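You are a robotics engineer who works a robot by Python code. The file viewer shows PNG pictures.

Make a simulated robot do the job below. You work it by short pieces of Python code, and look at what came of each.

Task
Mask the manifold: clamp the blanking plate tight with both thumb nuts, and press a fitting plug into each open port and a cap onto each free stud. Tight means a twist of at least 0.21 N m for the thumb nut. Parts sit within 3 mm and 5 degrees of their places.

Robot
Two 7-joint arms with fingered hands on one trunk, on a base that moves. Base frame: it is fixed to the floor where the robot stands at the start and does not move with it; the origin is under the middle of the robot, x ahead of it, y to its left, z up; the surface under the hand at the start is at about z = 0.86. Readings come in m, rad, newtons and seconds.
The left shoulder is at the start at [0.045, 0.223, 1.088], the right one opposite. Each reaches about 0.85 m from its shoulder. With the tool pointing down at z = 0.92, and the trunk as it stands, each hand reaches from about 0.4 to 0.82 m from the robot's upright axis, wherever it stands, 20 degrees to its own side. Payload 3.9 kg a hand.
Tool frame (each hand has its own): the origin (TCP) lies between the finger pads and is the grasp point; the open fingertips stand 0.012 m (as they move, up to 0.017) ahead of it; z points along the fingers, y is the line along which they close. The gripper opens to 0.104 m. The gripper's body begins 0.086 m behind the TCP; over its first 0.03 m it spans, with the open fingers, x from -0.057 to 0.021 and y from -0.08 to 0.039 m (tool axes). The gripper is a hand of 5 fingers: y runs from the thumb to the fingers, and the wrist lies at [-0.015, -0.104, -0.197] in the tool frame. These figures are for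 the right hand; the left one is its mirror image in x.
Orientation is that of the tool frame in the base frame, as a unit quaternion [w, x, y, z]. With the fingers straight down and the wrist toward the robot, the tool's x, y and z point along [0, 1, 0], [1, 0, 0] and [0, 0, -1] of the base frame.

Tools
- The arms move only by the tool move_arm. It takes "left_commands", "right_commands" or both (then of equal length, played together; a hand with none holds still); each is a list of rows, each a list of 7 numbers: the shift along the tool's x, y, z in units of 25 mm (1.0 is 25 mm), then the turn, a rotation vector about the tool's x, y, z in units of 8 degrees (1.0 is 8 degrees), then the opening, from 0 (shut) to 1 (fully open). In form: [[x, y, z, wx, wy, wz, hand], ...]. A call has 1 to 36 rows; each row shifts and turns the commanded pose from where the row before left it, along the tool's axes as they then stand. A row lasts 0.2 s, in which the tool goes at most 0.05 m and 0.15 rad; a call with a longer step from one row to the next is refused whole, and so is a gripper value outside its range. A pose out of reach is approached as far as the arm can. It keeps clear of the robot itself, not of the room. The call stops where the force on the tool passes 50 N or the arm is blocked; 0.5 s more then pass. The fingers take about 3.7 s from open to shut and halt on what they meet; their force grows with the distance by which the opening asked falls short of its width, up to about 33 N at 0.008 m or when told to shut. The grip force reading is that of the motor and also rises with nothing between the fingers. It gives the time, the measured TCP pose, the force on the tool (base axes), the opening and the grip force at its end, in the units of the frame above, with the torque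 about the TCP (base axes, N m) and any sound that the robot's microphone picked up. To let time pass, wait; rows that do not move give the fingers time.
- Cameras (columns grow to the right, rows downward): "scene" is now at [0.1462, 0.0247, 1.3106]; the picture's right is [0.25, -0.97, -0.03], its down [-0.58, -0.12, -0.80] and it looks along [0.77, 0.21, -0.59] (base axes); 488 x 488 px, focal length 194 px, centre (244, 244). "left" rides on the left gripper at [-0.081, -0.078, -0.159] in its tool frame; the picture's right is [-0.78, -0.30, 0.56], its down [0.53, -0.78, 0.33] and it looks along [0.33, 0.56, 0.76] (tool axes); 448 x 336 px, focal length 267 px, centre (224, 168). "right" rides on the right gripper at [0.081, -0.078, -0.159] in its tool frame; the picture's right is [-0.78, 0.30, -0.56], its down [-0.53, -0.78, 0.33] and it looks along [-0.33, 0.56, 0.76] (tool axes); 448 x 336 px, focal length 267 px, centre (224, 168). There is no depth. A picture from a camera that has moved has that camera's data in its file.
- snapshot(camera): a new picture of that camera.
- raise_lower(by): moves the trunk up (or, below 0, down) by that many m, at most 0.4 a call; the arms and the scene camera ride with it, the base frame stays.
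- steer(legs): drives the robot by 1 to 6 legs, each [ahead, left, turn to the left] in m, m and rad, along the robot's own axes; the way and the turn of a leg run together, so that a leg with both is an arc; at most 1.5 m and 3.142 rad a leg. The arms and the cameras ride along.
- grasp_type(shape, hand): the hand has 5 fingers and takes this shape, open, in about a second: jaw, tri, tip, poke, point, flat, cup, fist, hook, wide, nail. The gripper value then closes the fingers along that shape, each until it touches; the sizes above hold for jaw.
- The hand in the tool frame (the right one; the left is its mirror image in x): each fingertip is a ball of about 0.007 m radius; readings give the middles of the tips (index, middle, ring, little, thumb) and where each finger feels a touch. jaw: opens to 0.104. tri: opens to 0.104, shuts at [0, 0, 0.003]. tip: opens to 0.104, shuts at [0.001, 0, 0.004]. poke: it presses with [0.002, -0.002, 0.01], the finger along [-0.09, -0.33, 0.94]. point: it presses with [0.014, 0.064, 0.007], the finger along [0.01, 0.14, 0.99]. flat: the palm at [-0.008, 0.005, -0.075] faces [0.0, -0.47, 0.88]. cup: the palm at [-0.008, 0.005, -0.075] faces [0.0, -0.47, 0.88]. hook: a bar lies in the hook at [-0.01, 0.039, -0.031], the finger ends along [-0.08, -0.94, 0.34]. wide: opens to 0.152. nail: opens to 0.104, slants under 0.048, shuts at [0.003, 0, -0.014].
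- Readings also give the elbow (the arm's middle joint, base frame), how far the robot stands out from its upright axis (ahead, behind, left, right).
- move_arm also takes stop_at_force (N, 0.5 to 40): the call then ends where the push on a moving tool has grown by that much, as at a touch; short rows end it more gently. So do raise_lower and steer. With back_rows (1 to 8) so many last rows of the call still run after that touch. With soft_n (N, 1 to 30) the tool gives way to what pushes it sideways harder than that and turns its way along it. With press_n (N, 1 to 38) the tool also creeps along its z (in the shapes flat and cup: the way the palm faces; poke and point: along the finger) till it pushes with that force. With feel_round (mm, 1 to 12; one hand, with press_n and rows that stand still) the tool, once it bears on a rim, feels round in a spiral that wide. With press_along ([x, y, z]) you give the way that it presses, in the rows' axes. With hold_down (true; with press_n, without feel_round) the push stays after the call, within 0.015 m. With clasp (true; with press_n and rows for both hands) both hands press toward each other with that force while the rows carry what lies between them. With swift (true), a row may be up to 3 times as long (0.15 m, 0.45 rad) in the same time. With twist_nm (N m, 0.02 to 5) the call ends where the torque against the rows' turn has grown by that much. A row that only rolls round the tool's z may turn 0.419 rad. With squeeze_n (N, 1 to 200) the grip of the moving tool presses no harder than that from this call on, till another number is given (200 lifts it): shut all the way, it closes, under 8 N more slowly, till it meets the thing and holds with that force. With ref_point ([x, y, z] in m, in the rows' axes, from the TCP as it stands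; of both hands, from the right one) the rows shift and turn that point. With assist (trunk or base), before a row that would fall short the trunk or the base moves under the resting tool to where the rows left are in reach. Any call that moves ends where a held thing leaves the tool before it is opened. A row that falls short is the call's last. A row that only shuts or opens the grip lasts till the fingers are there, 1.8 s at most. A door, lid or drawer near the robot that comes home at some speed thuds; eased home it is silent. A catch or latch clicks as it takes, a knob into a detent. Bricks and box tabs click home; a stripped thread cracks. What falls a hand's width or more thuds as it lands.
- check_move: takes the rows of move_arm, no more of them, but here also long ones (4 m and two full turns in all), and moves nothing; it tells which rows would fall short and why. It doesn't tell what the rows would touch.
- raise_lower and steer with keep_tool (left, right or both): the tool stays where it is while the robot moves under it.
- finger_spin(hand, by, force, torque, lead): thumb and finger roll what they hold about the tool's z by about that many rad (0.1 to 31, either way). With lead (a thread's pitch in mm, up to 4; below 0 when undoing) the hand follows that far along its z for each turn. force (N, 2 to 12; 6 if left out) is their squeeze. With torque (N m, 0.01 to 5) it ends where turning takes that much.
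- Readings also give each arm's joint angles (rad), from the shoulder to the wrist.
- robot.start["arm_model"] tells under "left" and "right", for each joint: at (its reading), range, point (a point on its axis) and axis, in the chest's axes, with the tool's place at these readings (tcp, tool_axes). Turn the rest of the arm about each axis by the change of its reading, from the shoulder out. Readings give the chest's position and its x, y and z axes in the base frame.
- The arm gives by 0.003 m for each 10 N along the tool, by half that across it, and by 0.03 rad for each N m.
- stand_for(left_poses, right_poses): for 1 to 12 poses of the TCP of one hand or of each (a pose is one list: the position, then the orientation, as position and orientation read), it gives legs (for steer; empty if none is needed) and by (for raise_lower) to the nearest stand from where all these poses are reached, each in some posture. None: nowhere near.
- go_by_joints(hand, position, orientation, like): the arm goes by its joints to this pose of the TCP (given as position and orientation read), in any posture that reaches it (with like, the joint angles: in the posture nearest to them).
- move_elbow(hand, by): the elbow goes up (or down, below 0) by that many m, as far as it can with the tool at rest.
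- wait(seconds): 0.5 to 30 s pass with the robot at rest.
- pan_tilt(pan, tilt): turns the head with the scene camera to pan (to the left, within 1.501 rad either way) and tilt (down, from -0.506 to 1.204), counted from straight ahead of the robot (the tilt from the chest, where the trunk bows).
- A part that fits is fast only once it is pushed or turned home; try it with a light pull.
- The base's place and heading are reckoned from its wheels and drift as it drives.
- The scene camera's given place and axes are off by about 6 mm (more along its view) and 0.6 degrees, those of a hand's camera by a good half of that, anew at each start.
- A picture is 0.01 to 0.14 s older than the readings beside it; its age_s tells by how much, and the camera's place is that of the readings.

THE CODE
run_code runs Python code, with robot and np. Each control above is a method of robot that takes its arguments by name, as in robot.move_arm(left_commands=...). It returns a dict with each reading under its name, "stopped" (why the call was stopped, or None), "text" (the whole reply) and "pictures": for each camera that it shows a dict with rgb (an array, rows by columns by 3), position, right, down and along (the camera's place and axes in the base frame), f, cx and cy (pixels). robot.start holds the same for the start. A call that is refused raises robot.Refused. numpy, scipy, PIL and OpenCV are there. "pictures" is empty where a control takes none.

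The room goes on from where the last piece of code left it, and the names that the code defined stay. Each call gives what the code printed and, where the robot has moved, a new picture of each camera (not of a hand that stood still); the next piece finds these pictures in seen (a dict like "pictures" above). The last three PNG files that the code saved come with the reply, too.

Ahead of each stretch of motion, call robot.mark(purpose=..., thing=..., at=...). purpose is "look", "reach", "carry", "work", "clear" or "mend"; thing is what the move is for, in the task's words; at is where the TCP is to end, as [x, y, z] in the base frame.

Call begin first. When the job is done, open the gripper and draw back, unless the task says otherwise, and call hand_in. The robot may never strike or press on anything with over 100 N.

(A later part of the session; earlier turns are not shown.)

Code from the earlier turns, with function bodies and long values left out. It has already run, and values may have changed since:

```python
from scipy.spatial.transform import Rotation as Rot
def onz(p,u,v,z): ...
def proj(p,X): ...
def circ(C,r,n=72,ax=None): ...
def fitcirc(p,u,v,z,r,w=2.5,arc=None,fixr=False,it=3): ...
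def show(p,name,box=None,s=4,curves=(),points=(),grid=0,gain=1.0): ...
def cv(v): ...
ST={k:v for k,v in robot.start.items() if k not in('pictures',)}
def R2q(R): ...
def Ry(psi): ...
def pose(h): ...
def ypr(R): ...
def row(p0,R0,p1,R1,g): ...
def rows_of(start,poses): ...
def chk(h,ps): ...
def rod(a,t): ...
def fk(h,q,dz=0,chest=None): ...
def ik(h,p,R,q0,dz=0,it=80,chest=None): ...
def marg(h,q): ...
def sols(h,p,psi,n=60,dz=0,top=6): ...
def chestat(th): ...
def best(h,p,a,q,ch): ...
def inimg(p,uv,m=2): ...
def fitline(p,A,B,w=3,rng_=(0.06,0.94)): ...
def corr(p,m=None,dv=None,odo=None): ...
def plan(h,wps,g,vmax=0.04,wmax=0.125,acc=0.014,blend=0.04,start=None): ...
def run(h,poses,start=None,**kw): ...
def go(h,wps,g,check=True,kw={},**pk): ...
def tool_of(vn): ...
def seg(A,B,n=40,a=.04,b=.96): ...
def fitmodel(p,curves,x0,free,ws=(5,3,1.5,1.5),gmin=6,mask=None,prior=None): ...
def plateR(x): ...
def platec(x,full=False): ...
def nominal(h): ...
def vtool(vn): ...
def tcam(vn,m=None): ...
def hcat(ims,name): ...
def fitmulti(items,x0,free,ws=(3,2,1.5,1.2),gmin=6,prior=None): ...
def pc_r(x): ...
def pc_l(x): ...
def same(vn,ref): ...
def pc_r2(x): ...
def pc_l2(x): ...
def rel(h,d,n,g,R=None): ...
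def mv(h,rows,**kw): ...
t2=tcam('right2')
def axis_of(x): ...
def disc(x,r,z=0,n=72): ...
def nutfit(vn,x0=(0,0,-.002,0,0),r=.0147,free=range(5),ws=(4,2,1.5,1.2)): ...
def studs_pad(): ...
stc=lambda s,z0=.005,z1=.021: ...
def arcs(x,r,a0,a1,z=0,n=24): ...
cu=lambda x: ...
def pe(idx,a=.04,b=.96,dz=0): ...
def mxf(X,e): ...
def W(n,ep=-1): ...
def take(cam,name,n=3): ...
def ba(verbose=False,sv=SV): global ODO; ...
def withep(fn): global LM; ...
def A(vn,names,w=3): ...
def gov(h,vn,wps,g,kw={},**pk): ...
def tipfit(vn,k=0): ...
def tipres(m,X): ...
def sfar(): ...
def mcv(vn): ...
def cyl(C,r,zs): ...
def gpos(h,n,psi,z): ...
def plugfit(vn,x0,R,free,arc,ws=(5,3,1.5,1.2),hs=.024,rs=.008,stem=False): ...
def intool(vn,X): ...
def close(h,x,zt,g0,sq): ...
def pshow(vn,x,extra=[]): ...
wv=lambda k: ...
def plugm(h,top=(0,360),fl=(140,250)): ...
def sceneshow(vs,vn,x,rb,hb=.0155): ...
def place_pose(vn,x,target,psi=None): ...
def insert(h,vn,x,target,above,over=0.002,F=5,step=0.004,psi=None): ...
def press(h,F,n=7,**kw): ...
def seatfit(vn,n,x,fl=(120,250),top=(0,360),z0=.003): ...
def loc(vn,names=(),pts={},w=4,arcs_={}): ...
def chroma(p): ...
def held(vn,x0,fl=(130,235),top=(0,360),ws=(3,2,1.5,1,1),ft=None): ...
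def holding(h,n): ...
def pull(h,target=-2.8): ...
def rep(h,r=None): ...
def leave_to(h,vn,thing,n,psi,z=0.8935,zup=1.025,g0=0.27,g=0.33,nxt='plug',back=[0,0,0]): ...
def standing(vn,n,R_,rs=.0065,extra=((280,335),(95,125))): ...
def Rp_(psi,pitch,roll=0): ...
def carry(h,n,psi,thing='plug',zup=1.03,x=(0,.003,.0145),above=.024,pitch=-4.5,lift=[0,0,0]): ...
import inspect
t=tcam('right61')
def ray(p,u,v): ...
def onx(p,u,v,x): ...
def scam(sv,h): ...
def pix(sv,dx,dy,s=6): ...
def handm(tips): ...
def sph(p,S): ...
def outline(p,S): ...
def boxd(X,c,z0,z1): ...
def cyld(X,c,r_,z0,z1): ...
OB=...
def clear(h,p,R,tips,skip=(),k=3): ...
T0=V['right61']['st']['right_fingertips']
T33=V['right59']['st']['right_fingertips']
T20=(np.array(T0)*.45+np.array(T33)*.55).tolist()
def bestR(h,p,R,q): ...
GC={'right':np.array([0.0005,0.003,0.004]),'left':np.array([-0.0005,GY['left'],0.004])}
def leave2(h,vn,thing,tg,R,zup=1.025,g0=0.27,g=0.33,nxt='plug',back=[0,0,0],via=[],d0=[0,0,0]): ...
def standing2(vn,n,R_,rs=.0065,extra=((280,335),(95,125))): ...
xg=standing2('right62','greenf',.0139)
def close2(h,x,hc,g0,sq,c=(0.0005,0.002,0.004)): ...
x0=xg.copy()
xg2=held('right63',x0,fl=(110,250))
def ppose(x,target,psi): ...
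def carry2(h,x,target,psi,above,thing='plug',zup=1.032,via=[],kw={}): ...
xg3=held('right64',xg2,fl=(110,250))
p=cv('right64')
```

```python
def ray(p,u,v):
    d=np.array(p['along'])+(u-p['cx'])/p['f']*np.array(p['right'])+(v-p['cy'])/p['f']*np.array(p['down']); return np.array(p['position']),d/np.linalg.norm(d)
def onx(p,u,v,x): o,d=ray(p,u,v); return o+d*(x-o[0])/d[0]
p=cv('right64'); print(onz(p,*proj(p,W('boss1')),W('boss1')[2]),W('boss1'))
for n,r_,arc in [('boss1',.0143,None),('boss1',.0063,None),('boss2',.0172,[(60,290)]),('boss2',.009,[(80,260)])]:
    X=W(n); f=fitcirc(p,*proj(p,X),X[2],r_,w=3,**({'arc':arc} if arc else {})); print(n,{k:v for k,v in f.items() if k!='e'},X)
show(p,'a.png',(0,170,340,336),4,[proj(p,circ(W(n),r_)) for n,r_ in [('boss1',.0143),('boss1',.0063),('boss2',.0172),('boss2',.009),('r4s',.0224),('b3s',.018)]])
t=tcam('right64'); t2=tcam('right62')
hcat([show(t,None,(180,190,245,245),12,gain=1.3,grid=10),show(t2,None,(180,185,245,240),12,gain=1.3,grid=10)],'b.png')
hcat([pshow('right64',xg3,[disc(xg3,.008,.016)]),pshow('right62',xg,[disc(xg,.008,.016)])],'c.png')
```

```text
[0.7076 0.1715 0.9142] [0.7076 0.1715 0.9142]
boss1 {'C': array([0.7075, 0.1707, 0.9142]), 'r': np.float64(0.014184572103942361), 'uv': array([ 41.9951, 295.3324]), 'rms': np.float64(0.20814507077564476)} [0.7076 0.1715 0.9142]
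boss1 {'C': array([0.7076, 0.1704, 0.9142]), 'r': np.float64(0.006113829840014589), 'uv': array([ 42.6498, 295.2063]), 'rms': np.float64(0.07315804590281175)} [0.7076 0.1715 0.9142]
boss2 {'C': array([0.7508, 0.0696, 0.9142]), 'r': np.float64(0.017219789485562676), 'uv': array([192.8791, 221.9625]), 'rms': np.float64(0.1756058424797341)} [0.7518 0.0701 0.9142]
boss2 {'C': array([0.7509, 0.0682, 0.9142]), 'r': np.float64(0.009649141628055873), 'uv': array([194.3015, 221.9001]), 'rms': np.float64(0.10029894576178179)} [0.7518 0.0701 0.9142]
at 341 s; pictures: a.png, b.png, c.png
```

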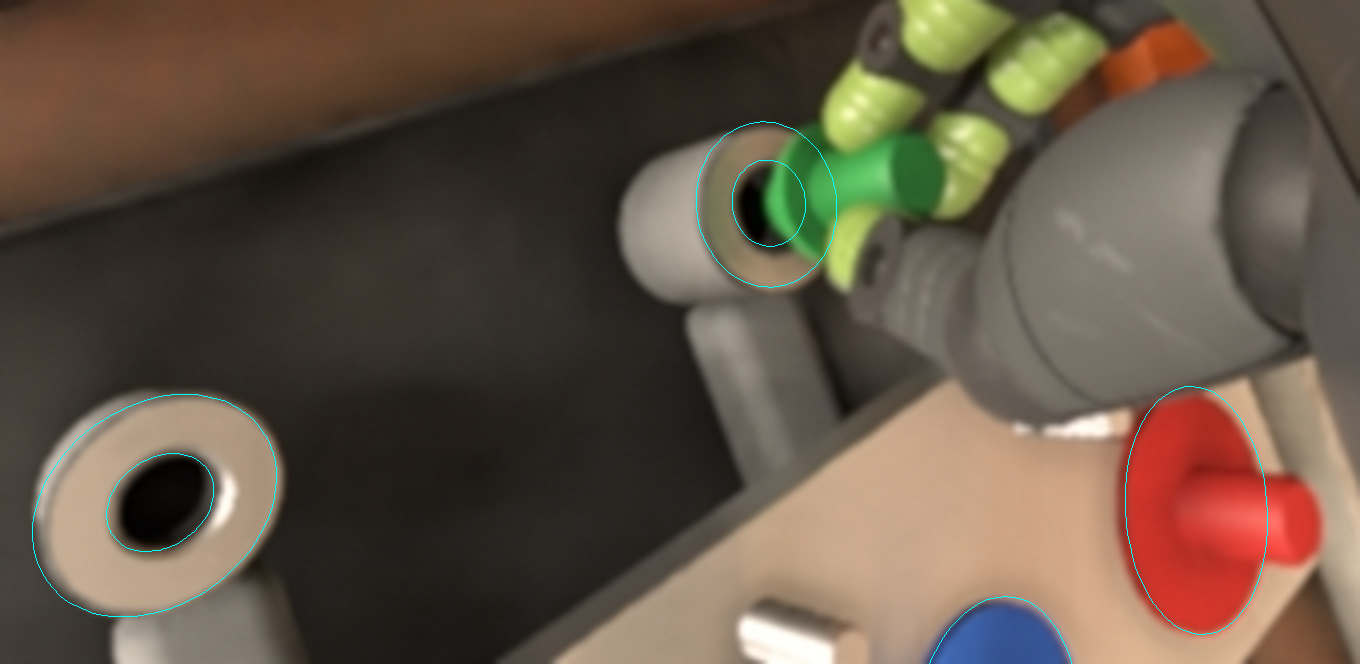

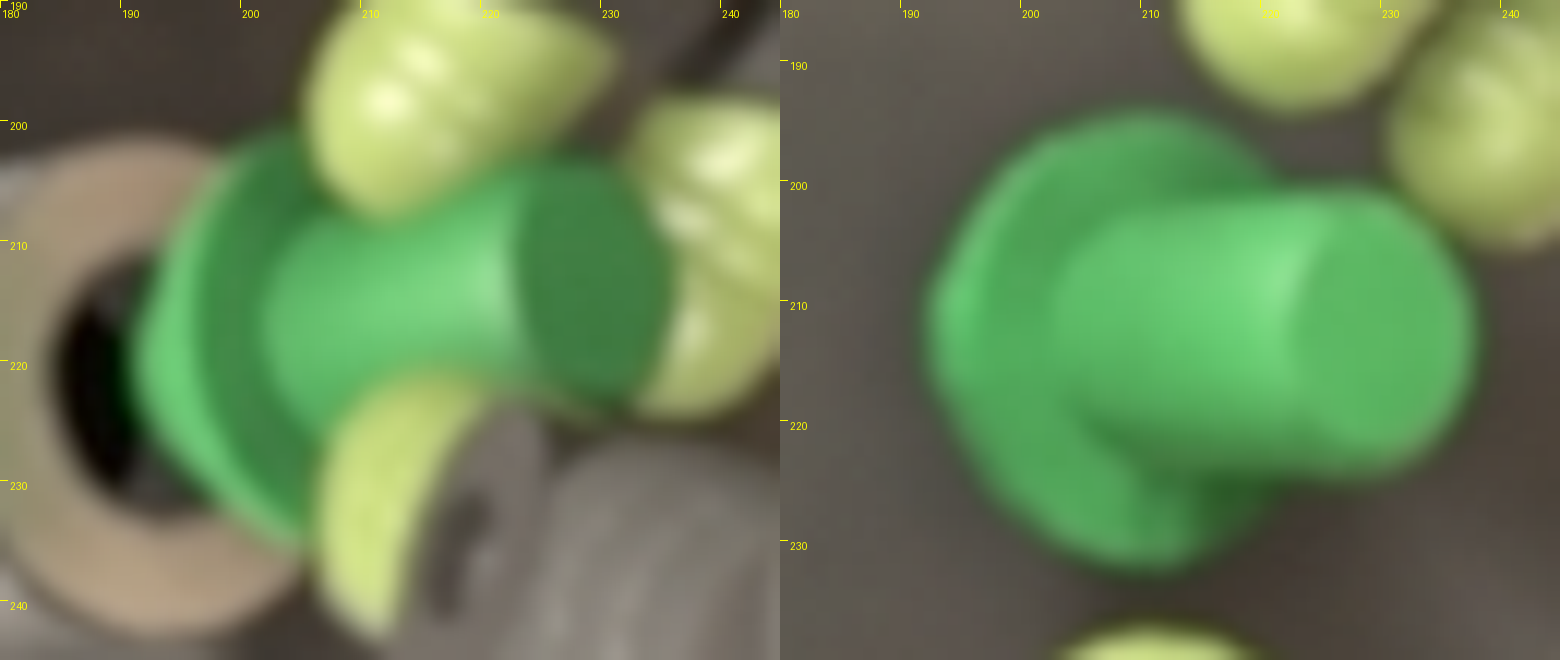

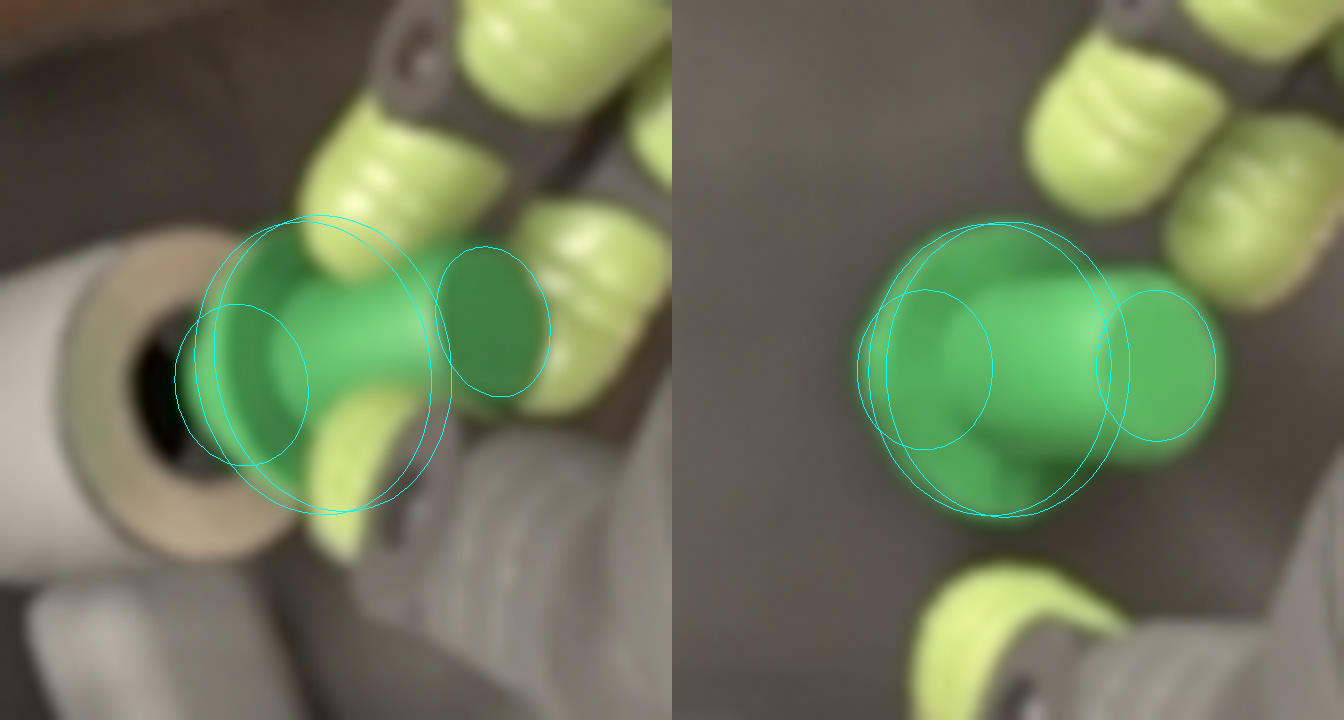

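```python
loc('right64',[],pts={'boss1':(42.3,295.25,.5),'boss2':(193.1,221.95,.25)})
tp,tR=place_pose('right64',xg3,W('boss2')+[0,0,.0035]); print(clear('right',tp-[0,0,.003],tR,ST['right_fingertips']))
r=insert('right','right64',xg3,W('boss2')+[0,0,.0035],0.019)
gap=(pose('right')[0]-tp)*1000; print('gap',gap); take('right','right65')
```

```text
right64 loc [-0.4 -1.  -0.9  0.3 -0.3 -0.9] {'boss1': [-0.1, 1.1], 'boss2': [0.0, -0.3]} [0.7494 0.0739 0.9616]
[(4.8, 's3', 'l1'), (8.5, 'face', 'th2'), (21.5, 's2', 'th3')]
seated TCP [0.7496 0.0712 0.9353]
t 343.6 right [0.7503 0.07   0.9351] ypr [-27.2  -0.5  -6.2] F [-2.3, -0.2, 1.7] T [0.04, 0.01, -0.01] w 0.0063 gf 17.9
  STOPPED stopped in row 8 (right hand): the force on the tool changed by as much as was asked; the commanded pose now lies on the row's line, as far along as the tool got
   right_touch : [[0.0081, 0.0052, 0.0035], [-0.0053, 0.0055, 0.0031], None, None, [0.0, -0.0071, 0.0018]]
   heard : snap
gap [ 0.7167 -1.2464 -0.1838]
at 344 s; pictures: scene, right
```

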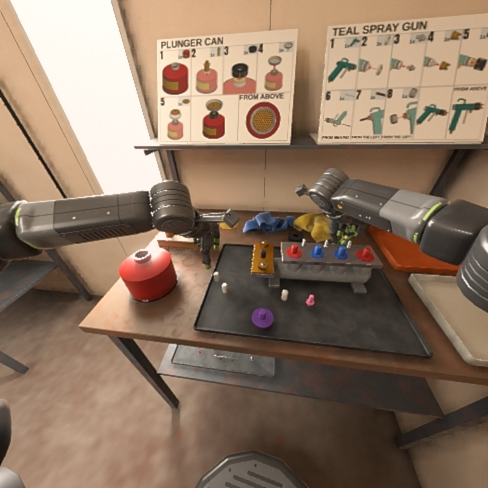

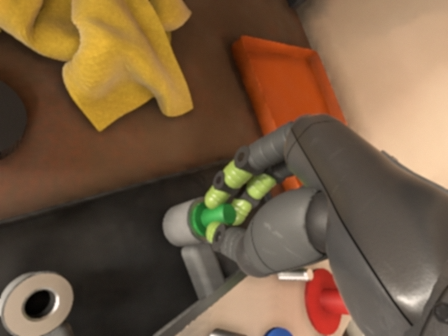

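```python
robot.mark(purpose='work',thing='plug',at=[float(k) for k in tp])
r=press('right',12,n=5); pull('right'); take('right','right66')
def locb(vn):
    p=cv(vn); pts={}
    for n,r_,arc,s_ in [('boss1',.0061,None,.5),('boss2',.0172,[(70,280)],.3)]:
        X=W(n); f=fitcirc(p,*proj(p,X),X[2],r_,w=3,arc=arc,fixr=True); pts[n]=(*f['uv'],s_)
    loc(vn,[],pts=pts)
locb('right66'); xs=seatfit('right66','boss2',xg3); pshow('right66',xs,[intool('right66',circ(W('boss2'),.0172))]).save('a.png')
```

```text
t 345.1 right [0.751 0.069 0.934] ypr [-27.3  -0.6  -6. ] F [-3.1, -0.1, 13.7] T [0.05, 0.04, -0.05] w 0.0067 gf 17.9
   right_mean force : [-3.5, -0.25, 9.53]
   right_touch : [[0.0067, 0.0059, 0.004], [-0.0052, 0.0051, 0.0031], None, None, [0.0002, -0.0068, 0.0022]]
t 346.0 right [0.7502 0.0683 0.9355] ypr [-27.2  -0.6  -6.1] F [-1.9, 1.3, 4.8] T [0.05, 0.03, -0.04] w 0.0066 gf 17.8
   right_mean force : [-2.9, 0.06, 5.55]
   right_touch : [[0.007, 0.0058, 0.0044], [-0.0055, 0.0052, 0.0031], None, None, [0.0001, -0.0074, 0.0016]]
t 347.0 right [0.7502 0.0697 0.9365] ypr [-27.2  -0.4  -6.4] F [-3.3, -0.3, -1.5] T [0.02, 0.03, -0.01] w 0.0057 gf 18.8
   right_mean force : [-4.03, -0.13, -1.76]
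   right_touch : [[0.0074, 0.0059, 0.0037], [-0.0054, 0.0054, 0.0033], None, None, [0.0004, -0.0065, 0.0024]]
pull [-4.03, -0.13, -1.76] [-3.3, -0.3, -1.5] rise 2.5
right66 loc [-1.5  0.2 -0.1 -0.  -0.2 -0. ] {'boss1': [0.0, 0.0], 'boss2': [-0.0, -0.0]} [0.7503 0.0701 0.9361]
fit n [80] med 0.14 sd [0.52 8.53 8.68 0.24 0.21]
boss2 flange top above the face 4.7 mm tilt [ 0.8 -0.3] off [-0.5 -0.2]
at 347 s; pictures: scene, a.png
```

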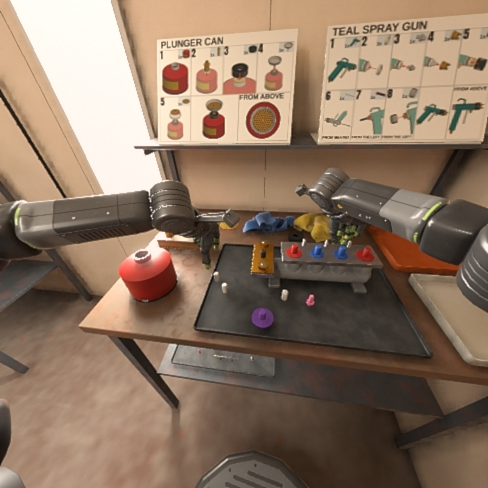

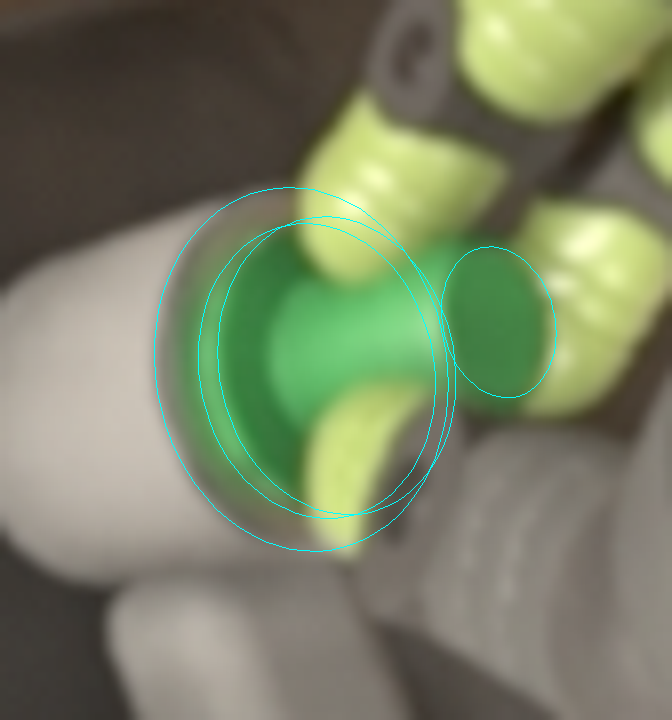

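```python
ims=[]
for k in ['right52','right10','right11']:
    p=cv(k); c=proj(p,W('yellowf')); ims.append(show(p,None,(c[0]-25,c[1]-30,c[0]+30,c[1]+25),9,[proj(p,circ(W('yellowf'),.011)),proj(p,circ(W('yellowf')+[0,0,.0229],.0065))]))
hcat(ims,'a.png')
p=cv('right52'); R=Rp_(-15,9,-3); tg=W('yellowf')+[0,0,.0135]-R.apply(GC['right'])
S=[(R.apply(c)+tg,r_,nm) for c,r_,nm in handm(T33) if c[2]>-.03]
show(p,'b.png',None,2.5,outline(p,S))
q0=ST['right_joint angles']
for o in [(-30,0,0),(-30,3,0),(-33,0,-3),(-30,3,-3),(-26,3,-3),(-30,0,-6)]:
    R=Rp_(*o); ax=R.inv().apply([0,0,-1.]); x=np.array([0.0005,.002,.004])+ax*0.0135; p_=W('boss1')+[0,0,.0035]-R.apply(x)
    print(o,clear('right',p_,R,T0,k=2),clear('right',p_,R,T20,k=1),[ (np.round(q,2).tolist(),round(float(e),4)) for q,e in [bestR('right',p_,R,q0),bestR('right',p_+[0,0,.07],R,q0)]])
print(q0,ST['stands out'],ST['chest position'])
```

```text
(-30, 0, 0) [(7.0, 'face', 'th2'), (8.0, 's1', 'l1')] [(3.9, 'face', 'th2')] [([1.86, -0.12, -1.79, 0.74, -1.92, 1.57, -1.51], 0.0), ([1.97, -0.16, -1.75, 0.64, -1.88, 1.64, -1.62], 0.0)]
(-30, 3, 0) [(8.3, 'face', 'th2'), (11.0, 's1', 'l1')] [(5.2, 'face', 'th2')] [([1.86, -0.13, -1.77, 0.7, -1.89, 1.57, -1.55], 0.0), ([1.96, -0.17, -1.73, 0.58, -1.85, 1.64, -1.67], 0.0)]
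(-33, 0, -3) [(7.6, 's1', 'l1'), (9.4, 'face', 'th2')] [(3.6, 's1', 'l1')] [([1.82, -0.22, -1.73, 0.55, -1.99, 1.64, -1.59], 0.0), ([1.93, -0.29, -1.69, 0.38, -1.96, 1.68, -1.74], 0.0)]
(-30, 3, -3) [(9.5, 'face', 'th2'), (12.0, 's1', 'l1')] [(6.4, 'face', 'th2')] [([1.83, -0.19, -1.7, 0.57, -1.97, 1.61, -1.65], 0.0), ([1.93, -0.26, -1.67, 0.4, -1.93, 1.67, -1.79], 0.0)]
(-26, 3, -3) [(8.2, 'face', 'th2'), (14.1, 's1', 'l1')] [(4.8, 'face', 'th2')] [([1.86, -0.15, -1.78, 0.65, -1.89, 1.56, -1.66], 0.0), ([1.96, -0.2, -1.74, 0.52, -1.85, 1.63, -1.79], 0.0)]
(-30, 0, -6) [(9.5, 'face', 'th2'), (10.5, 's1', 'l1')] [(6.3, 'face', 'th2')] [([1.8, -0.25, -1.66, 0.47, -2.08, 1.65, -1.71], 0.0), ([1.9, -0.38, -1.54, 0.2, -2.14, 1.67, -1.9], 0.0)]
[1.901, 0.089, -1.871, 0.852, -1.89, 1.531, -1.691] [0.731, 0.411, 0.553, 0.309] [0.0658, 0.0187, 1.091]
at 347 s; pictures: a.png, b.png
```

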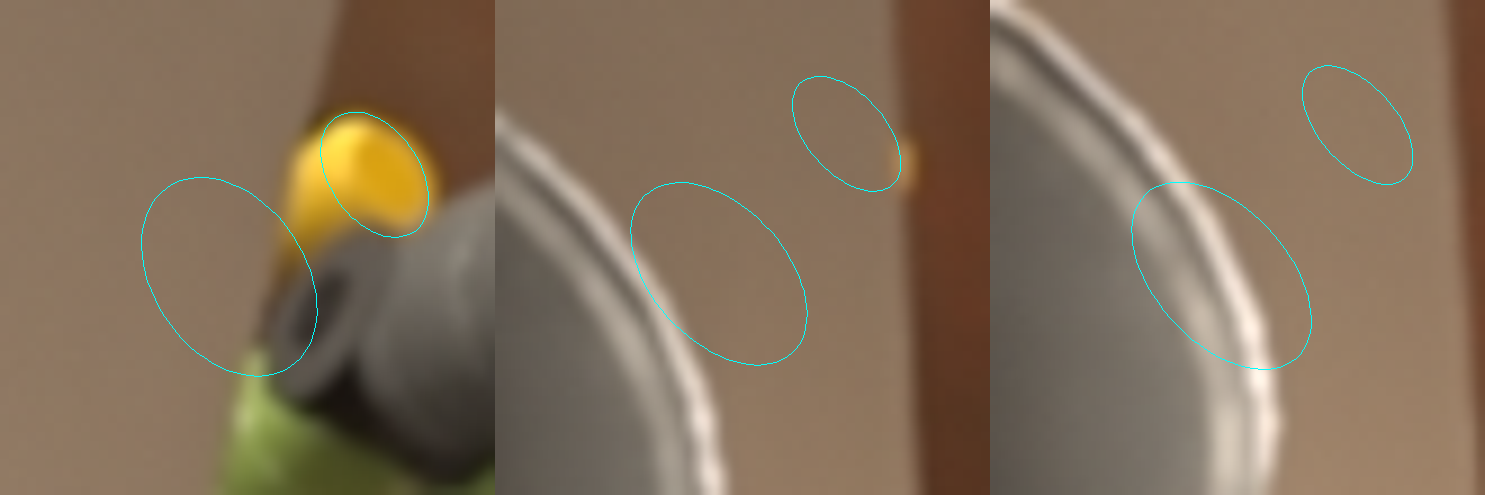

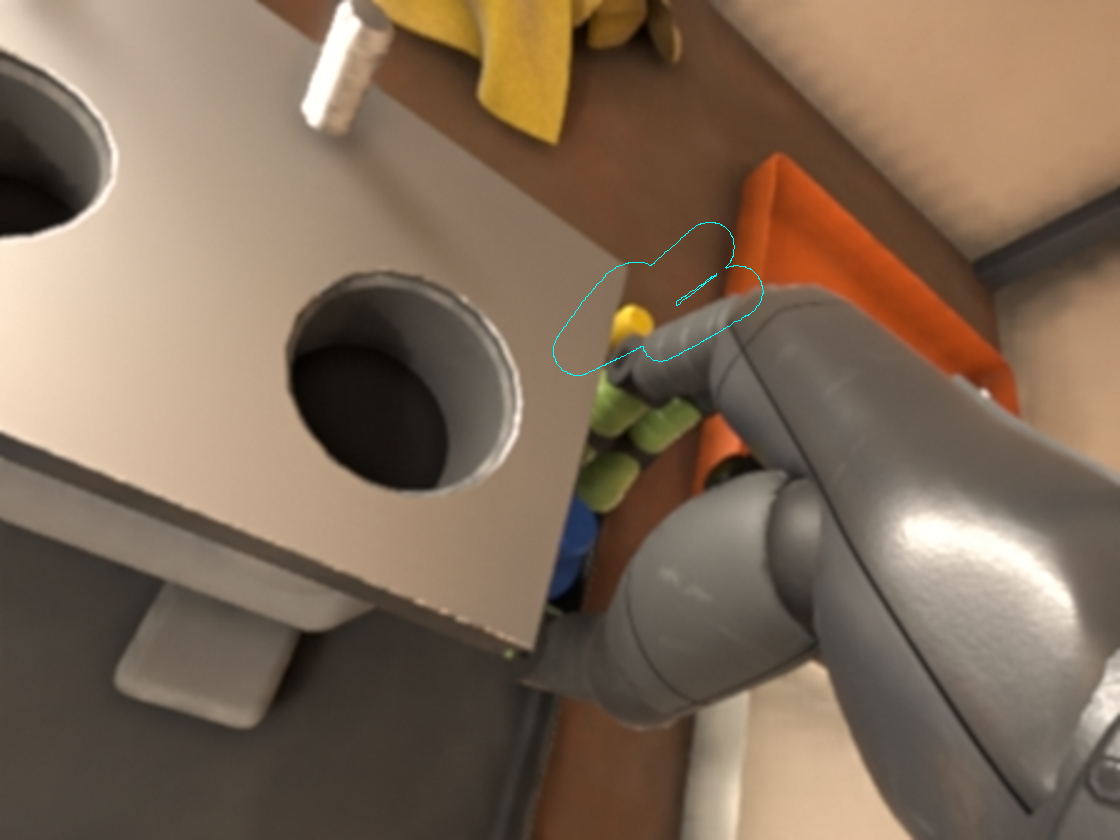

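```python
for a in (-30,-15,0,10,20):
    R=Rp_(a,9,-3); tg=W('yellowf')+[0,0,.0135]-R.apply(GC['right']); print(a,clear('right',tg,R,T33),np.round(bestR('right',tg,R,q0)[0],2),np.round(bestR('right',tg+[0,0,.1],R,q0)[0],2))
p=cv('right52')
for z in (.86,.885): print([onz(p,u/2.5,v/2.5,z) for u,v in [(740,185),(735,290),(695,490)]])
p=cv('right24'); c=proj(p,W('yellowf')); show(p,'a.png',(c[0]-60,c[1]-60,c[0]+80,c[1]+50),7,[proj(p,circ(W('yellowf'),.011)),proj(p,circ(W('yellowf')+[0,0,.0229],.0065))])
p0,R0=vtool('right66')
for g_,T in [(.2,T20),(.33,T33)]: print(g_,clear('right',p0,R0,T,k=2),clear('right',p0+R0.apply([0,.002,0]),R0,T,k=2))
print(T20)
```

```text
-30 [(15.5, 'face', 'th3'), (68.0, 'port4', 'th3'), (69.2, 's3', 'th3')] [ 1.79  0.24 -1.78  0.66 -1.84  1.4  -1.93] [ 1.95  0.16 -1.83  0.49 -1.72  1.5  -2.08]
-15 [(13.8, 'face', 'th3'), (66.3, 'port4', 'th3'), (70.3, 's3', 'cam')] [ 1.8   0.33 -1.76  0.78 -1.82  1.3  -2.14] [ 1.94  0.27 -1.72  0.65 -1.77  1.43 -2.27]
0 [(16.6, 'face', 'th3'), (55.5, 's3', 'cam'), (67.4, 'port4', 'th3')] [ 1.8   0.39 -1.74  0.84 -1.78  1.2  -2.39] [ 1.94  0.34 -1.68  0.73 -1.72  1.35 -2.51]
10 [(20.4, 'face', 'th3'), (49.4, 's3', 'cam'), (63.1, 'port4', 'cam')] [ 1.79  0.42 -1.72  0.86 -1.73  1.15 -2.59] [ 1.96  0.36 -1.74  0.74 -1.6   1.28 -2.69]
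20 [(25.2, 'face', 'th3'), (47.2, 's3', 'cam'), (53.1, 'port4', 'cam')] [ 1.81  0.43 -1.77  0.84 -1.59  1.08 -2.8 ] [ 1.95  0.38 -1.71  0.73 -1.54  1.25 -2.9 ]
[array([ 0.9982, -0.0252,  0.86  ]), array([ 0.9286, -0.0616,  0.86  ]), array([ 0.8151, -0.1016,  0.86  ])]
[array([ 0.9495, -0.0227,  0.885 ]), array([ 0.8891, -0.0542,  0.885 ]), array([ 0.7906, -0.089 ,  0.885 ])]
0.2 [(4.6, 's3', 'l1'), (6.0, 'face', 'th2')] [(5.6, 's3', 'l1'), (7.3, 'face', 'th2')]
0.33 [(2.0, 's3', 'l1'), (3.2, 'face', 'th2')] [(3.1, 's3', 'l1'), (4.5, 'face', 'th2')]
[[0.008375, 0.017780000000000004, 0.004405], [-0.00933, 0.01541, 0.0031450000000000002], [-0.02502, -0.005425000000000001, -0.059745], [-0.036030000000000006, -0.007195, -0.06598500000000002], [-0.00064, -0.019205, 0.00288]]
at 347 s; pictures: a.png
```

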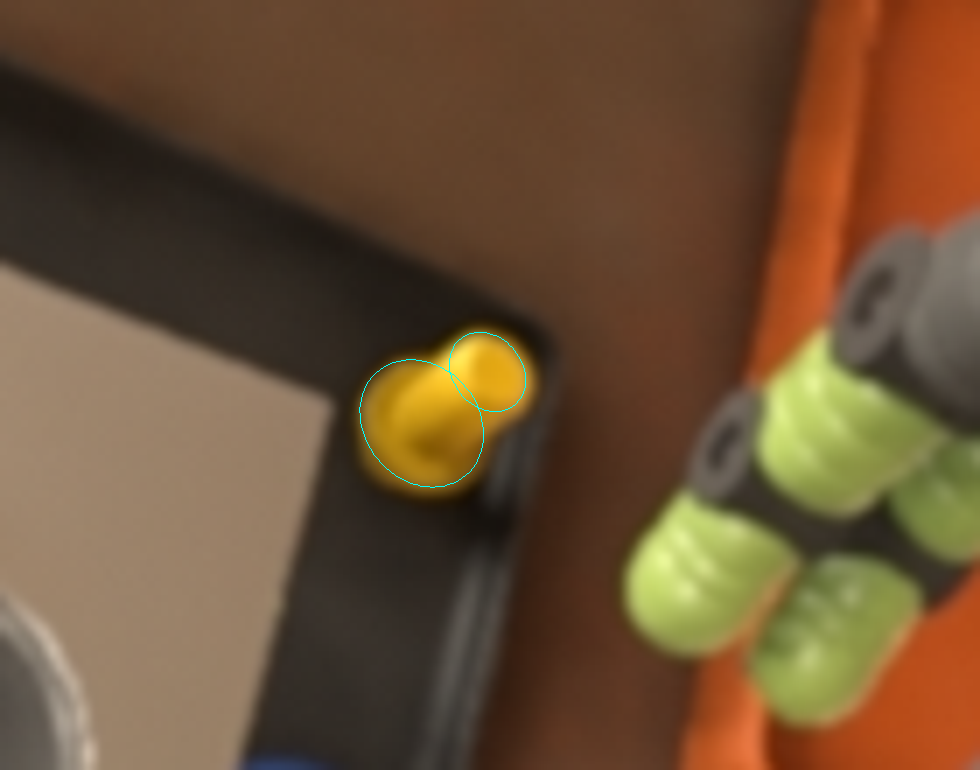

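```python
OB['green']=lambda X:np.minimum(cyld(X,W('boss2'),.008,.9,.942),cyld(X,W('boss2'),.0172,.87,.918))
R=Rp_(-10,9,-3); tg=W('yellowf')+[-.0004,-.0006,.0135]-R.apply([.0005,.002,.004])
def pathclear(h,wps,tips,start=None,skip=(),blend=.03):
    ps=plan(h,wps,0,vmax=.004,acc=.004,blend=blend,start=start); o=[(clear(h,p_,R_,tips,skip,1)[0],np.round(p_,3).tolist()) for p_,R_,_ in ps]; return sorted(o)[:1]+o[::6]
print(pathclear('right',[(np.r_[p0[:2],.98]+[.004,.002,0],R0),(np.r_[tg[:2],.98],R),(tg,R)],T33,start=(p0,R0)))
```

```text
[((4.2, 'face', 'th1'), [0.751, 0.07, 0.94]), ((4.2, 'face', 'th1'), [0.751, 0.07, 0.94]), ((13.2, 'face', 'th1'), [0.753, 0.071, 0.964]), ((22.2, 'face', 'th1'), [0.761, 0.058, 0.979]), ((23.2, 'face', 'th1'), [0.771, 0.037, 0.98]), ((23.8, 'face', 'th1'), [0.781, 0.015, 0.98]), ((24.3, 'face', 'th1'), [0.792, -0.006, 0.98]), ((25.1, 'face', 'th1'), [0.801, -0.025, 0.97]), ((22.3, 'face', 'th1'), [0.803, -0.03, 0.948]), ((18.1, 'face', 'th2'), [0.803, -0.03, 0.924]), ((15.1, 'face', 'th3'), [0.803, -0.03, 0.9])]
at 347 s; pictures: none, as the robot has not moved
```

```python
r=leave2('right','right66','plug',tg,R,zup=.983,g0=0.2,g=0.3,back=[.004,.002,0],d0=[0,.0015,0])
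take('right','right67'); xy=standing2('right67','yellowf',.0111,rs=.0055); pshow('right67',xy).save('a.png')
```

```text
t 347.7 right [0.7517 0.0684 0.9381] ypr [-27.1  -0.5  -6.4] F [0.4, 0.2, -0.3] T [-0.01, 0.01, 0.02] w 0.0103 gf 0.0
   right_touch : [None, None, None, None, [-0.0003, -0.0089, 0.0027]]
Traceback (most recent call last):
  File "code118", line 1, in <module>
    r=leave2('right','right66','plug',tg,R,zup=.983,g0=0.2,g=0.3,back=[.004,.002,0],d0=[0,.0015,0])
  File "code108", line 5, in leave2
    assert not any(k is not None for k in (r.get(h+'_touch') or [])),'still touching'
           ^^^^^^^^^^^^^^^^^^^^^^^^^^^^^^^^^^^^^^^^^^^^^^^^^^^^^^^^^
AssertionError: still touching
at 348 s; pictures: scene, right
```

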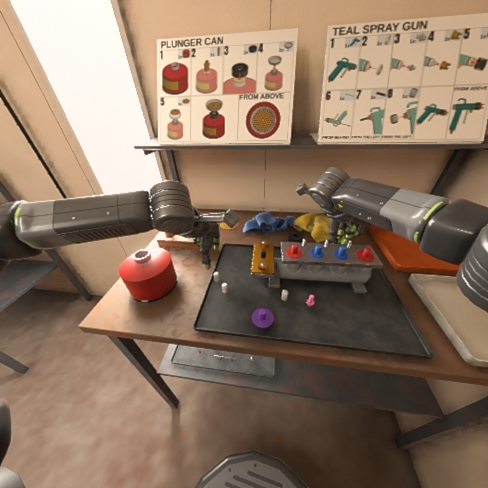

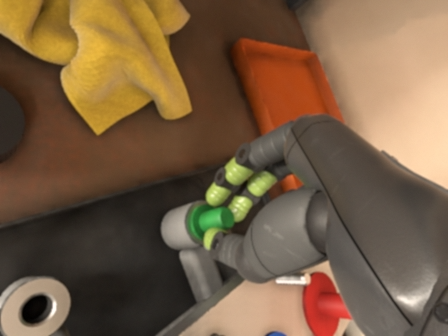

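```python
robot.mark(purpose='reach',thing='plug',at=[float(k) for k in tg]); p0,R0=pose('right')
r=gov('right',None,[(np.r_[p0[:2],.983]+[.003,.002,0],R0),(np.r_[tg[:2],.983],R),(tg,R)],0.3,acc=0.009,vmax=0.036,blend=0.03)
take('right','right67'); xy=standing2('right67','yellowf',.0111,rs=.0055); pshow('right67',xy).save('a.png')
```

```text
t 350.6 right [ 0.8039 -0.0286  0.8959] ypr [-10.1   9.1  -2.7] F [-0.1, 0.3, 0.6] T [-0.04, 0.0, -0.05] w 0.0324 gf 0.1
fit n [128] med 0.17 sd [0.06 0.09]
off map [ 0.0006 -0.0021] seen [-0.0016  0.0061  0.0176 -0.1575  0.0445]
at 351 s; pictures: scene, right, a.png
```

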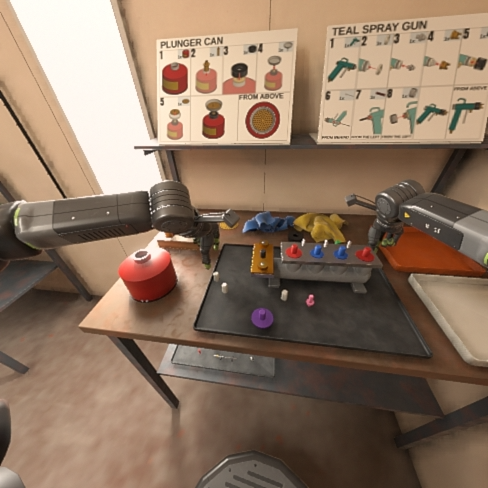

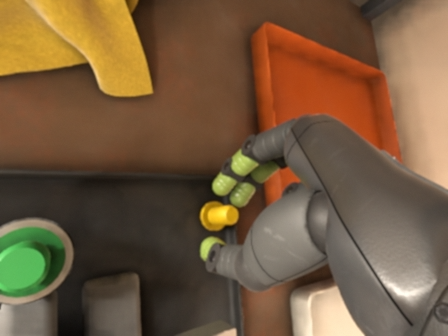

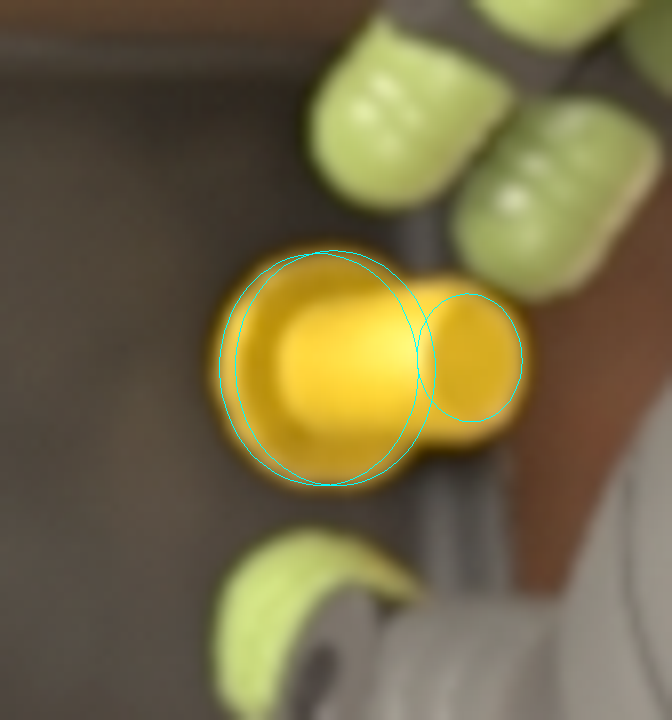

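```python
r=close2('right',xy,.0135,0.22,13); holding('right',3)
take('right','right68'); x0=xy.copy(); x0[:5]=[.001,.003,.0176,-.03,.04]; x0[6]=.0052; xy2=held('right68',x0,fl=(110,250)); pshow('right68',xy2).save('a.png')
```

```text
t 352.6 right [ 0.8056 -0.0318  0.8973] ypr [-10.1   9.   -2.5] F [-0.1, -0.9, 2.7] T [-0.01, 0.02, 0.01] w 0.0024 gf 8.9
   right_touch : [[0.0062, 0.0053, 0.005], [-0.0043, 0.0008, 0.002], None, None, [0.001, -0.0059, 0.0018]]
fit n [80] med 0.11 sd [0.09 0.14 7.61 8.05]
right68 held [0.0006 0.0014 0.0176] tilt [-0.5 -0.9]
at 353 s; pictures: scene, right, a.png
```

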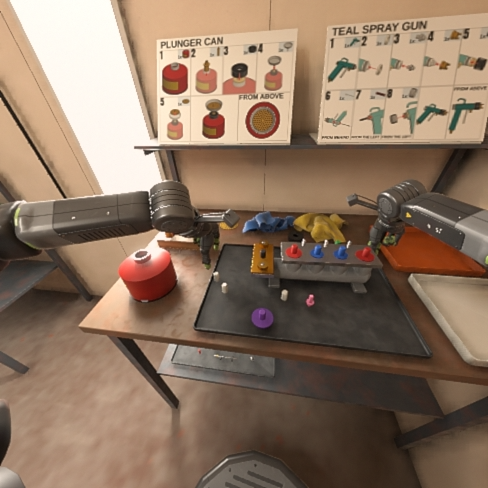

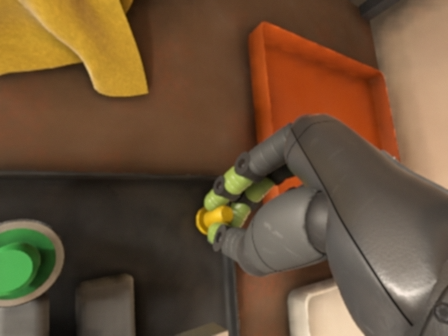

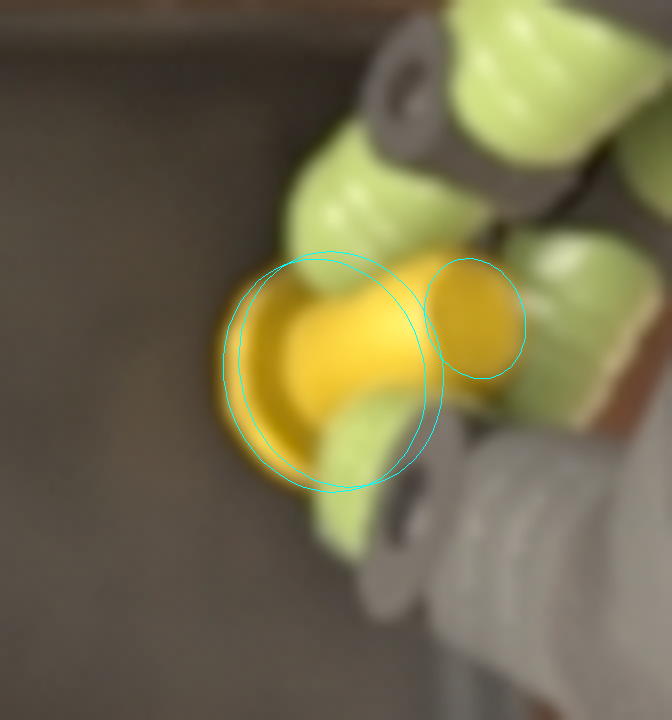

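```python
for a in (-26,-28,-30,-32):
    tp,R=ppose(xy2,W('boss1')+[0,0,.0035],a); print(a,clear('right',tp,R,ST['right_fingertips'],k=2),clear('right',tp,R,T20,k=2))
tp,R=ppose(xy2,W('boss1')+[0,0,.0035],-28); p0,R0=pose('right')
pc=pathclear('right',[(np.r_[p0[:2],.995],R0),(np.r_[tp[:2],.995],R),(tp+[0,0,.026],R)],ST['right_fingertips'],blend=.025); print(pc[0]); assert pc[0][0][0]>8
r=carry2('right',xy2,W('boss1')+[0,0,.0035],-28,.026,zup=.997)
take('right','right69'); take('scene','scene69'); xy3=held('right69',xy2,fl=(110,250)); pshow('right69',xy3,[disc(xy3,.005,.016),intool('right69',circ(W('boss1'),.0142)),intool('right69',circ(W('boss1'),.0062))]).save('a.png')
```

```text
-26 [(5.8, 'face', 'th2'), (7.9, 's1', 'l1')] [(2.4, 'face', 'th2'), (8.5, 's1', 'l1')]
-28 [(6.4, 'face', 'th2'), (6.6, 's1', 'l1')] [(3.2, 'face', 'th2'), (7.1, 's1', 'l1')]
-30 [(5.3, 's1', 'l1'), (7.0, 'face', 'th2')] [(3.9, 'face', 'th2'), (5.7, 's1', 'l1')]
-32 [(4.0, 's1', 'l1'), (7.7, 'face', 'th2')] [(4.4, 's1', 'l1'), (4.7, 'face', 'th2')]
((16.0, 'face', 'th1'), [0.706, 0.171, 0.961])
t 356.1 right [0.7043 0.1713 0.9601] ypr [-27.7   0.3   1. ] F [-1.3, 0.4, -0.6] T [0.03, -0.03, 0.04] w 0.0016 gf 9.1
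   right_touch : [[0.0061, 0.0054, 0.0048], [-0.0039, 0.0023, 0.0027], None, None, [0.001, -0.0058, 0.0034]]
fit n [80] med 0.15 sd [0.08 0.15 8.21 7.91]
right69 held [0.0003 0.0005 0.0176] tilt [ 2.5 -1.4]
at 356 s; pictures: scene, right, a.png
```

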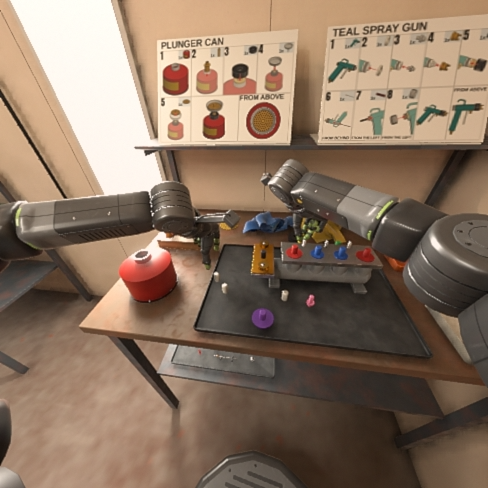

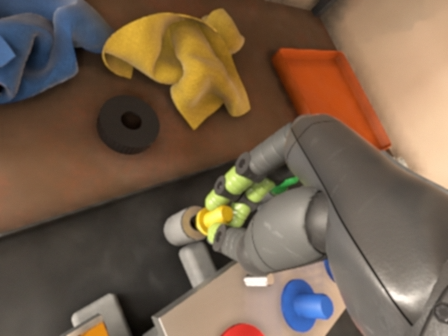

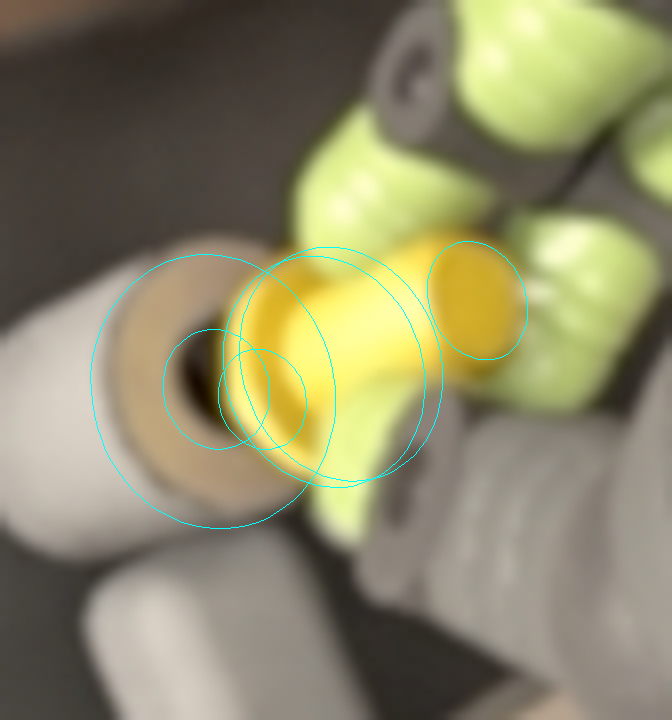

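```python
p=cv('right69'); X=W('boss1'); c=proj(p,X)+[1.7,-2.2]
f=fitcirc(p,*c,X[2],.0142,w=2,arc=[(70,285)],fixr=True); f2=fitcirc(p,*c,X[2],.0062,w=2,arc=[(90,260)],fixr=True); print(f['C'],f['uv'],f2['C'],f2['uv'],X)
Xb=W('b2s'); f3=fitcirc(p,*proj(p,Xb),Xb[2],.018,w=4,arc=[(30,330)],fixr=True); print(f3['C'],Xb)
loc('right69',[],pts={'boss1':(*(f['uv']+f2['uv'])/2,.25),'b2s':(*f3['uv'],.8)})
p=cv('right69')
show(p,'a.png',(120,170,360,336),5,[proj(p,circ(W(n),r_)) for n,r_ in [('boss1',.0142),('boss1',.0062),('b2s',.018),('r1s',.0224),('s1',.004)]]+[proj(p,circ(W('s1')+[0,0,.022],.004)),proj(p,np.array([W('tc%d'%i) for i in (1,2,3,4)]))])
for a in (-26,-28,-30):
    tp,tR=place_pose('right69',xy3,W('boss1')+[0,0,.004],a); print(a,clear('right',tp,tR,ST['right_fingertips']))
```

```text
[0.7091 0.1703 0.9142] [196.3065 222.8096] [0.7091 0.1696 0.9142] [196.9926 222.7254] [0.7076 0.1715 0.9142]
[0.641  0.1145 0.9607] [0.639  0.1135 0.9607]
right69 loc [-1.   1.3 -0.7 -0.3 -0.1 -0.1] {'boss1': [-0.1, -0.0], 'b2s': [2.7, 0.5]} [0.7035 0.1726 0.958 ]
-26 [(4.5, 'face', 'th2'), (8.2, 's1', 'r1'), (17.4, 's2', 'l3')]
-28 [(5.1, 'face', 'th2'), (6.9, 's1', 'l1'), (17.5, 's2', 'l3')]
-30 [(5.6, 's1', 'l1'), (5.8, 'face', 'th2'), (17.8, 's2', 'l3')]
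at 356 s; pictures: a.png
```

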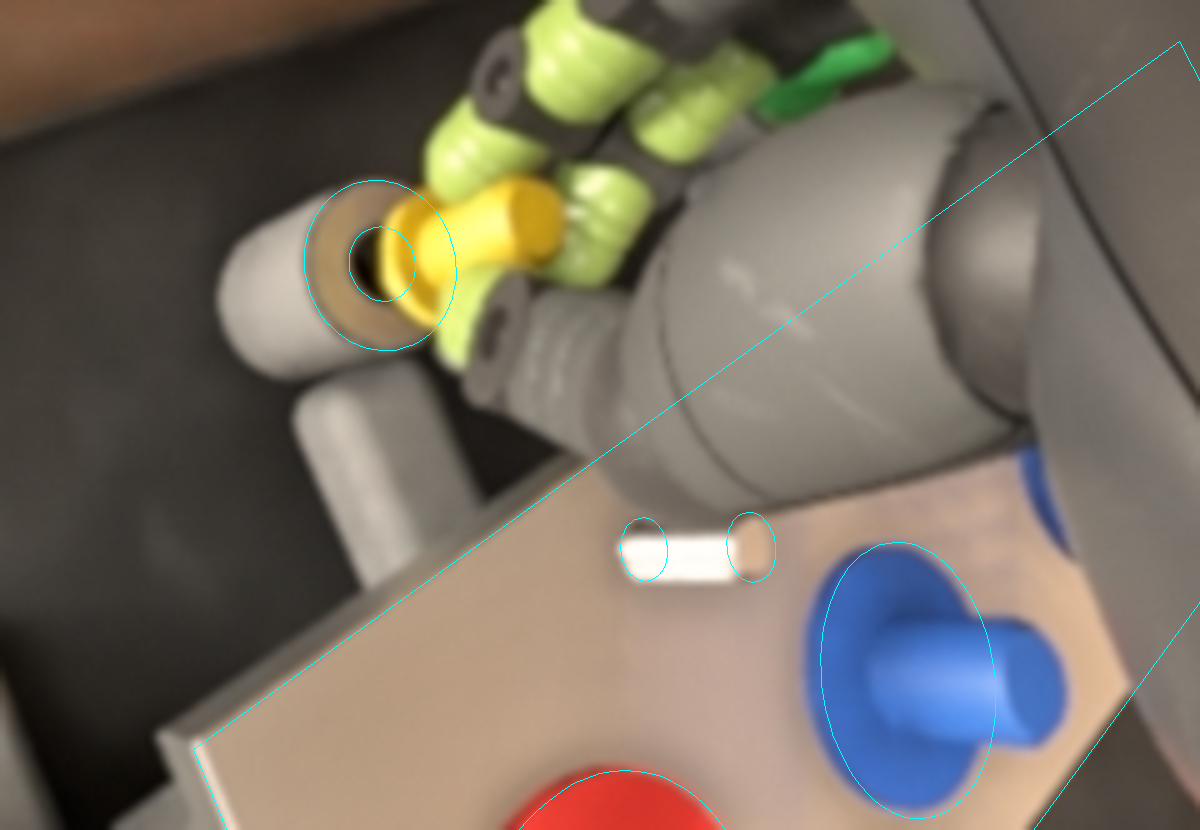

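```python
loc('right69',[],pts={'boss1':(*(f['uv']+f2['uv'])/2,.25),'tc1':(159,319.5,.8)})
tp,tR=place_pose('right69',xy3,W('boss1')+[0,0,.004],-28.5)
r=insert('right','right69',xy3,W('boss1')+[0,0,.004],0.018,psi=-28.5)
gap=(pose('right')[0]-tp)*1000; print('gap',gap); take('right','right70')
```

```text
right69 loc [-1.2  1.5 -0.4 -0.1 -0.1  0. ] {'boss1': [-0.0, -0.0], 'tc1': [-0.1, 0.6]} [0.7035 0.1725 0.9577]
seated TCP [0.7061 0.1715 0.9357]
t 358.1 right [0.7079 0.1704 0.9374] ypr [-28.7  -2.1   1.3] F [-1.5, -0.1, 0.8] T [0.0, 0.02, 0.04] w 0.0016 gf 9.0
   right_touch : [[0.0052, 0.0053, 0.0045], [-0.0047, 0.0022, 0.0031], None, None, [0.0007, -0.006, 0.0038]]
gap [ 1.7939 -1.061   1.6952]
at 358 s; pictures: scene, right
```

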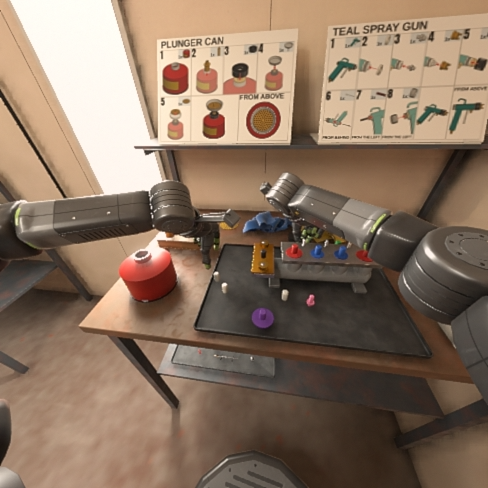

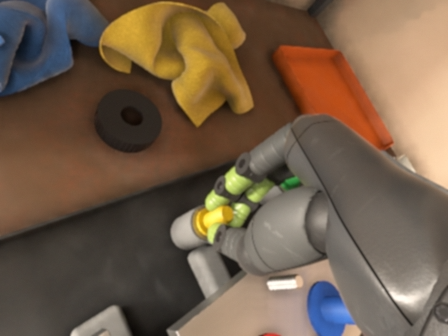

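```python
robot.mark(purpose='work',thing='plug',at=[float(k) for k in tp])
r=press('right',10,n=6)
if r.get('heard'): pull('right')
take('right','right71')
p=cv('right71'); X=W('boss1'); f=fitcirc(p,*proj(p,X),X[2],.0142,w=3,arc=[(70,285)],fixr=True); loc('right71',[],pts={'boss1':(*f['uv'],.3)})
xs=seatfit('right71','boss1',xy3); pshow('right71',xs,[intool('right71',circ(W('boss1'),.0142))]).save('a.png')
```

```text
t 359.4 right [0.7085 0.1701 0.9363] ypr [-28.5  -2.5   1.5] F [-0.1, 1.3, 10.2] T [0.03, 0.0, 0.03] w 0.002 gf 12.7
   right_mean force : [-0.8, 0.68, 6.85]
   right_touch : [[0.0051, 0.0051, 0.005], [-0.0051, 0.0012, 0.0066], None, None, [0.0, -0.0077, 0.0027]]
   heard : snap
t 360.3 right [0.708  0.1699 0.9366] ypr [-28.4  -2.2   1.4] F [-3.1, 0.5, 3.5] T [-0.01, 0.02, -0.01] w 0.002 gf 13.1
   right_mean force : [-2.39, 0.48, 4.21]
   right_touch : [[0.0052, 0.005, 0.0048], [-0.0047, 0.0029, 0.0063], None, None, [0.0001, -0.007, 0.0031]]
t 361.2 right [0.7085 0.1697 0.9355] ypr [-28.3  -2.2   1.2] F [-3.1, 0.3, -3.1] T [-0.01, 0.04, 0.03] w 0.0022 gf 13.3
   right_mean force : [-2.14, -0.21, -2.12]
   right_touch : [[0.0046, 0.0051, 0.005], [-0.0037, 0.0026, 0.0061], None, None, [0.0001, -0.0074, 0.0033]]
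pull [-2.14, -0.21, -2.12] [-3.1, 0.3, -3.1] rise -0.8
right71 loc [ 1.1  1.1 -0.  -0.1  0.1 -0.1] {'boss1': [0.0, 0.0]} [0.7062 0.1705 0.935 ]
fit n [80] med 0.1 sd [0.51 7.6  7.   0.19 0.22]
boss1 flange top above the face 4.9 mm tilt [0.2 0.3] off [-0.5 -0.2]
at 361 s; pictures: scene, a.png
```

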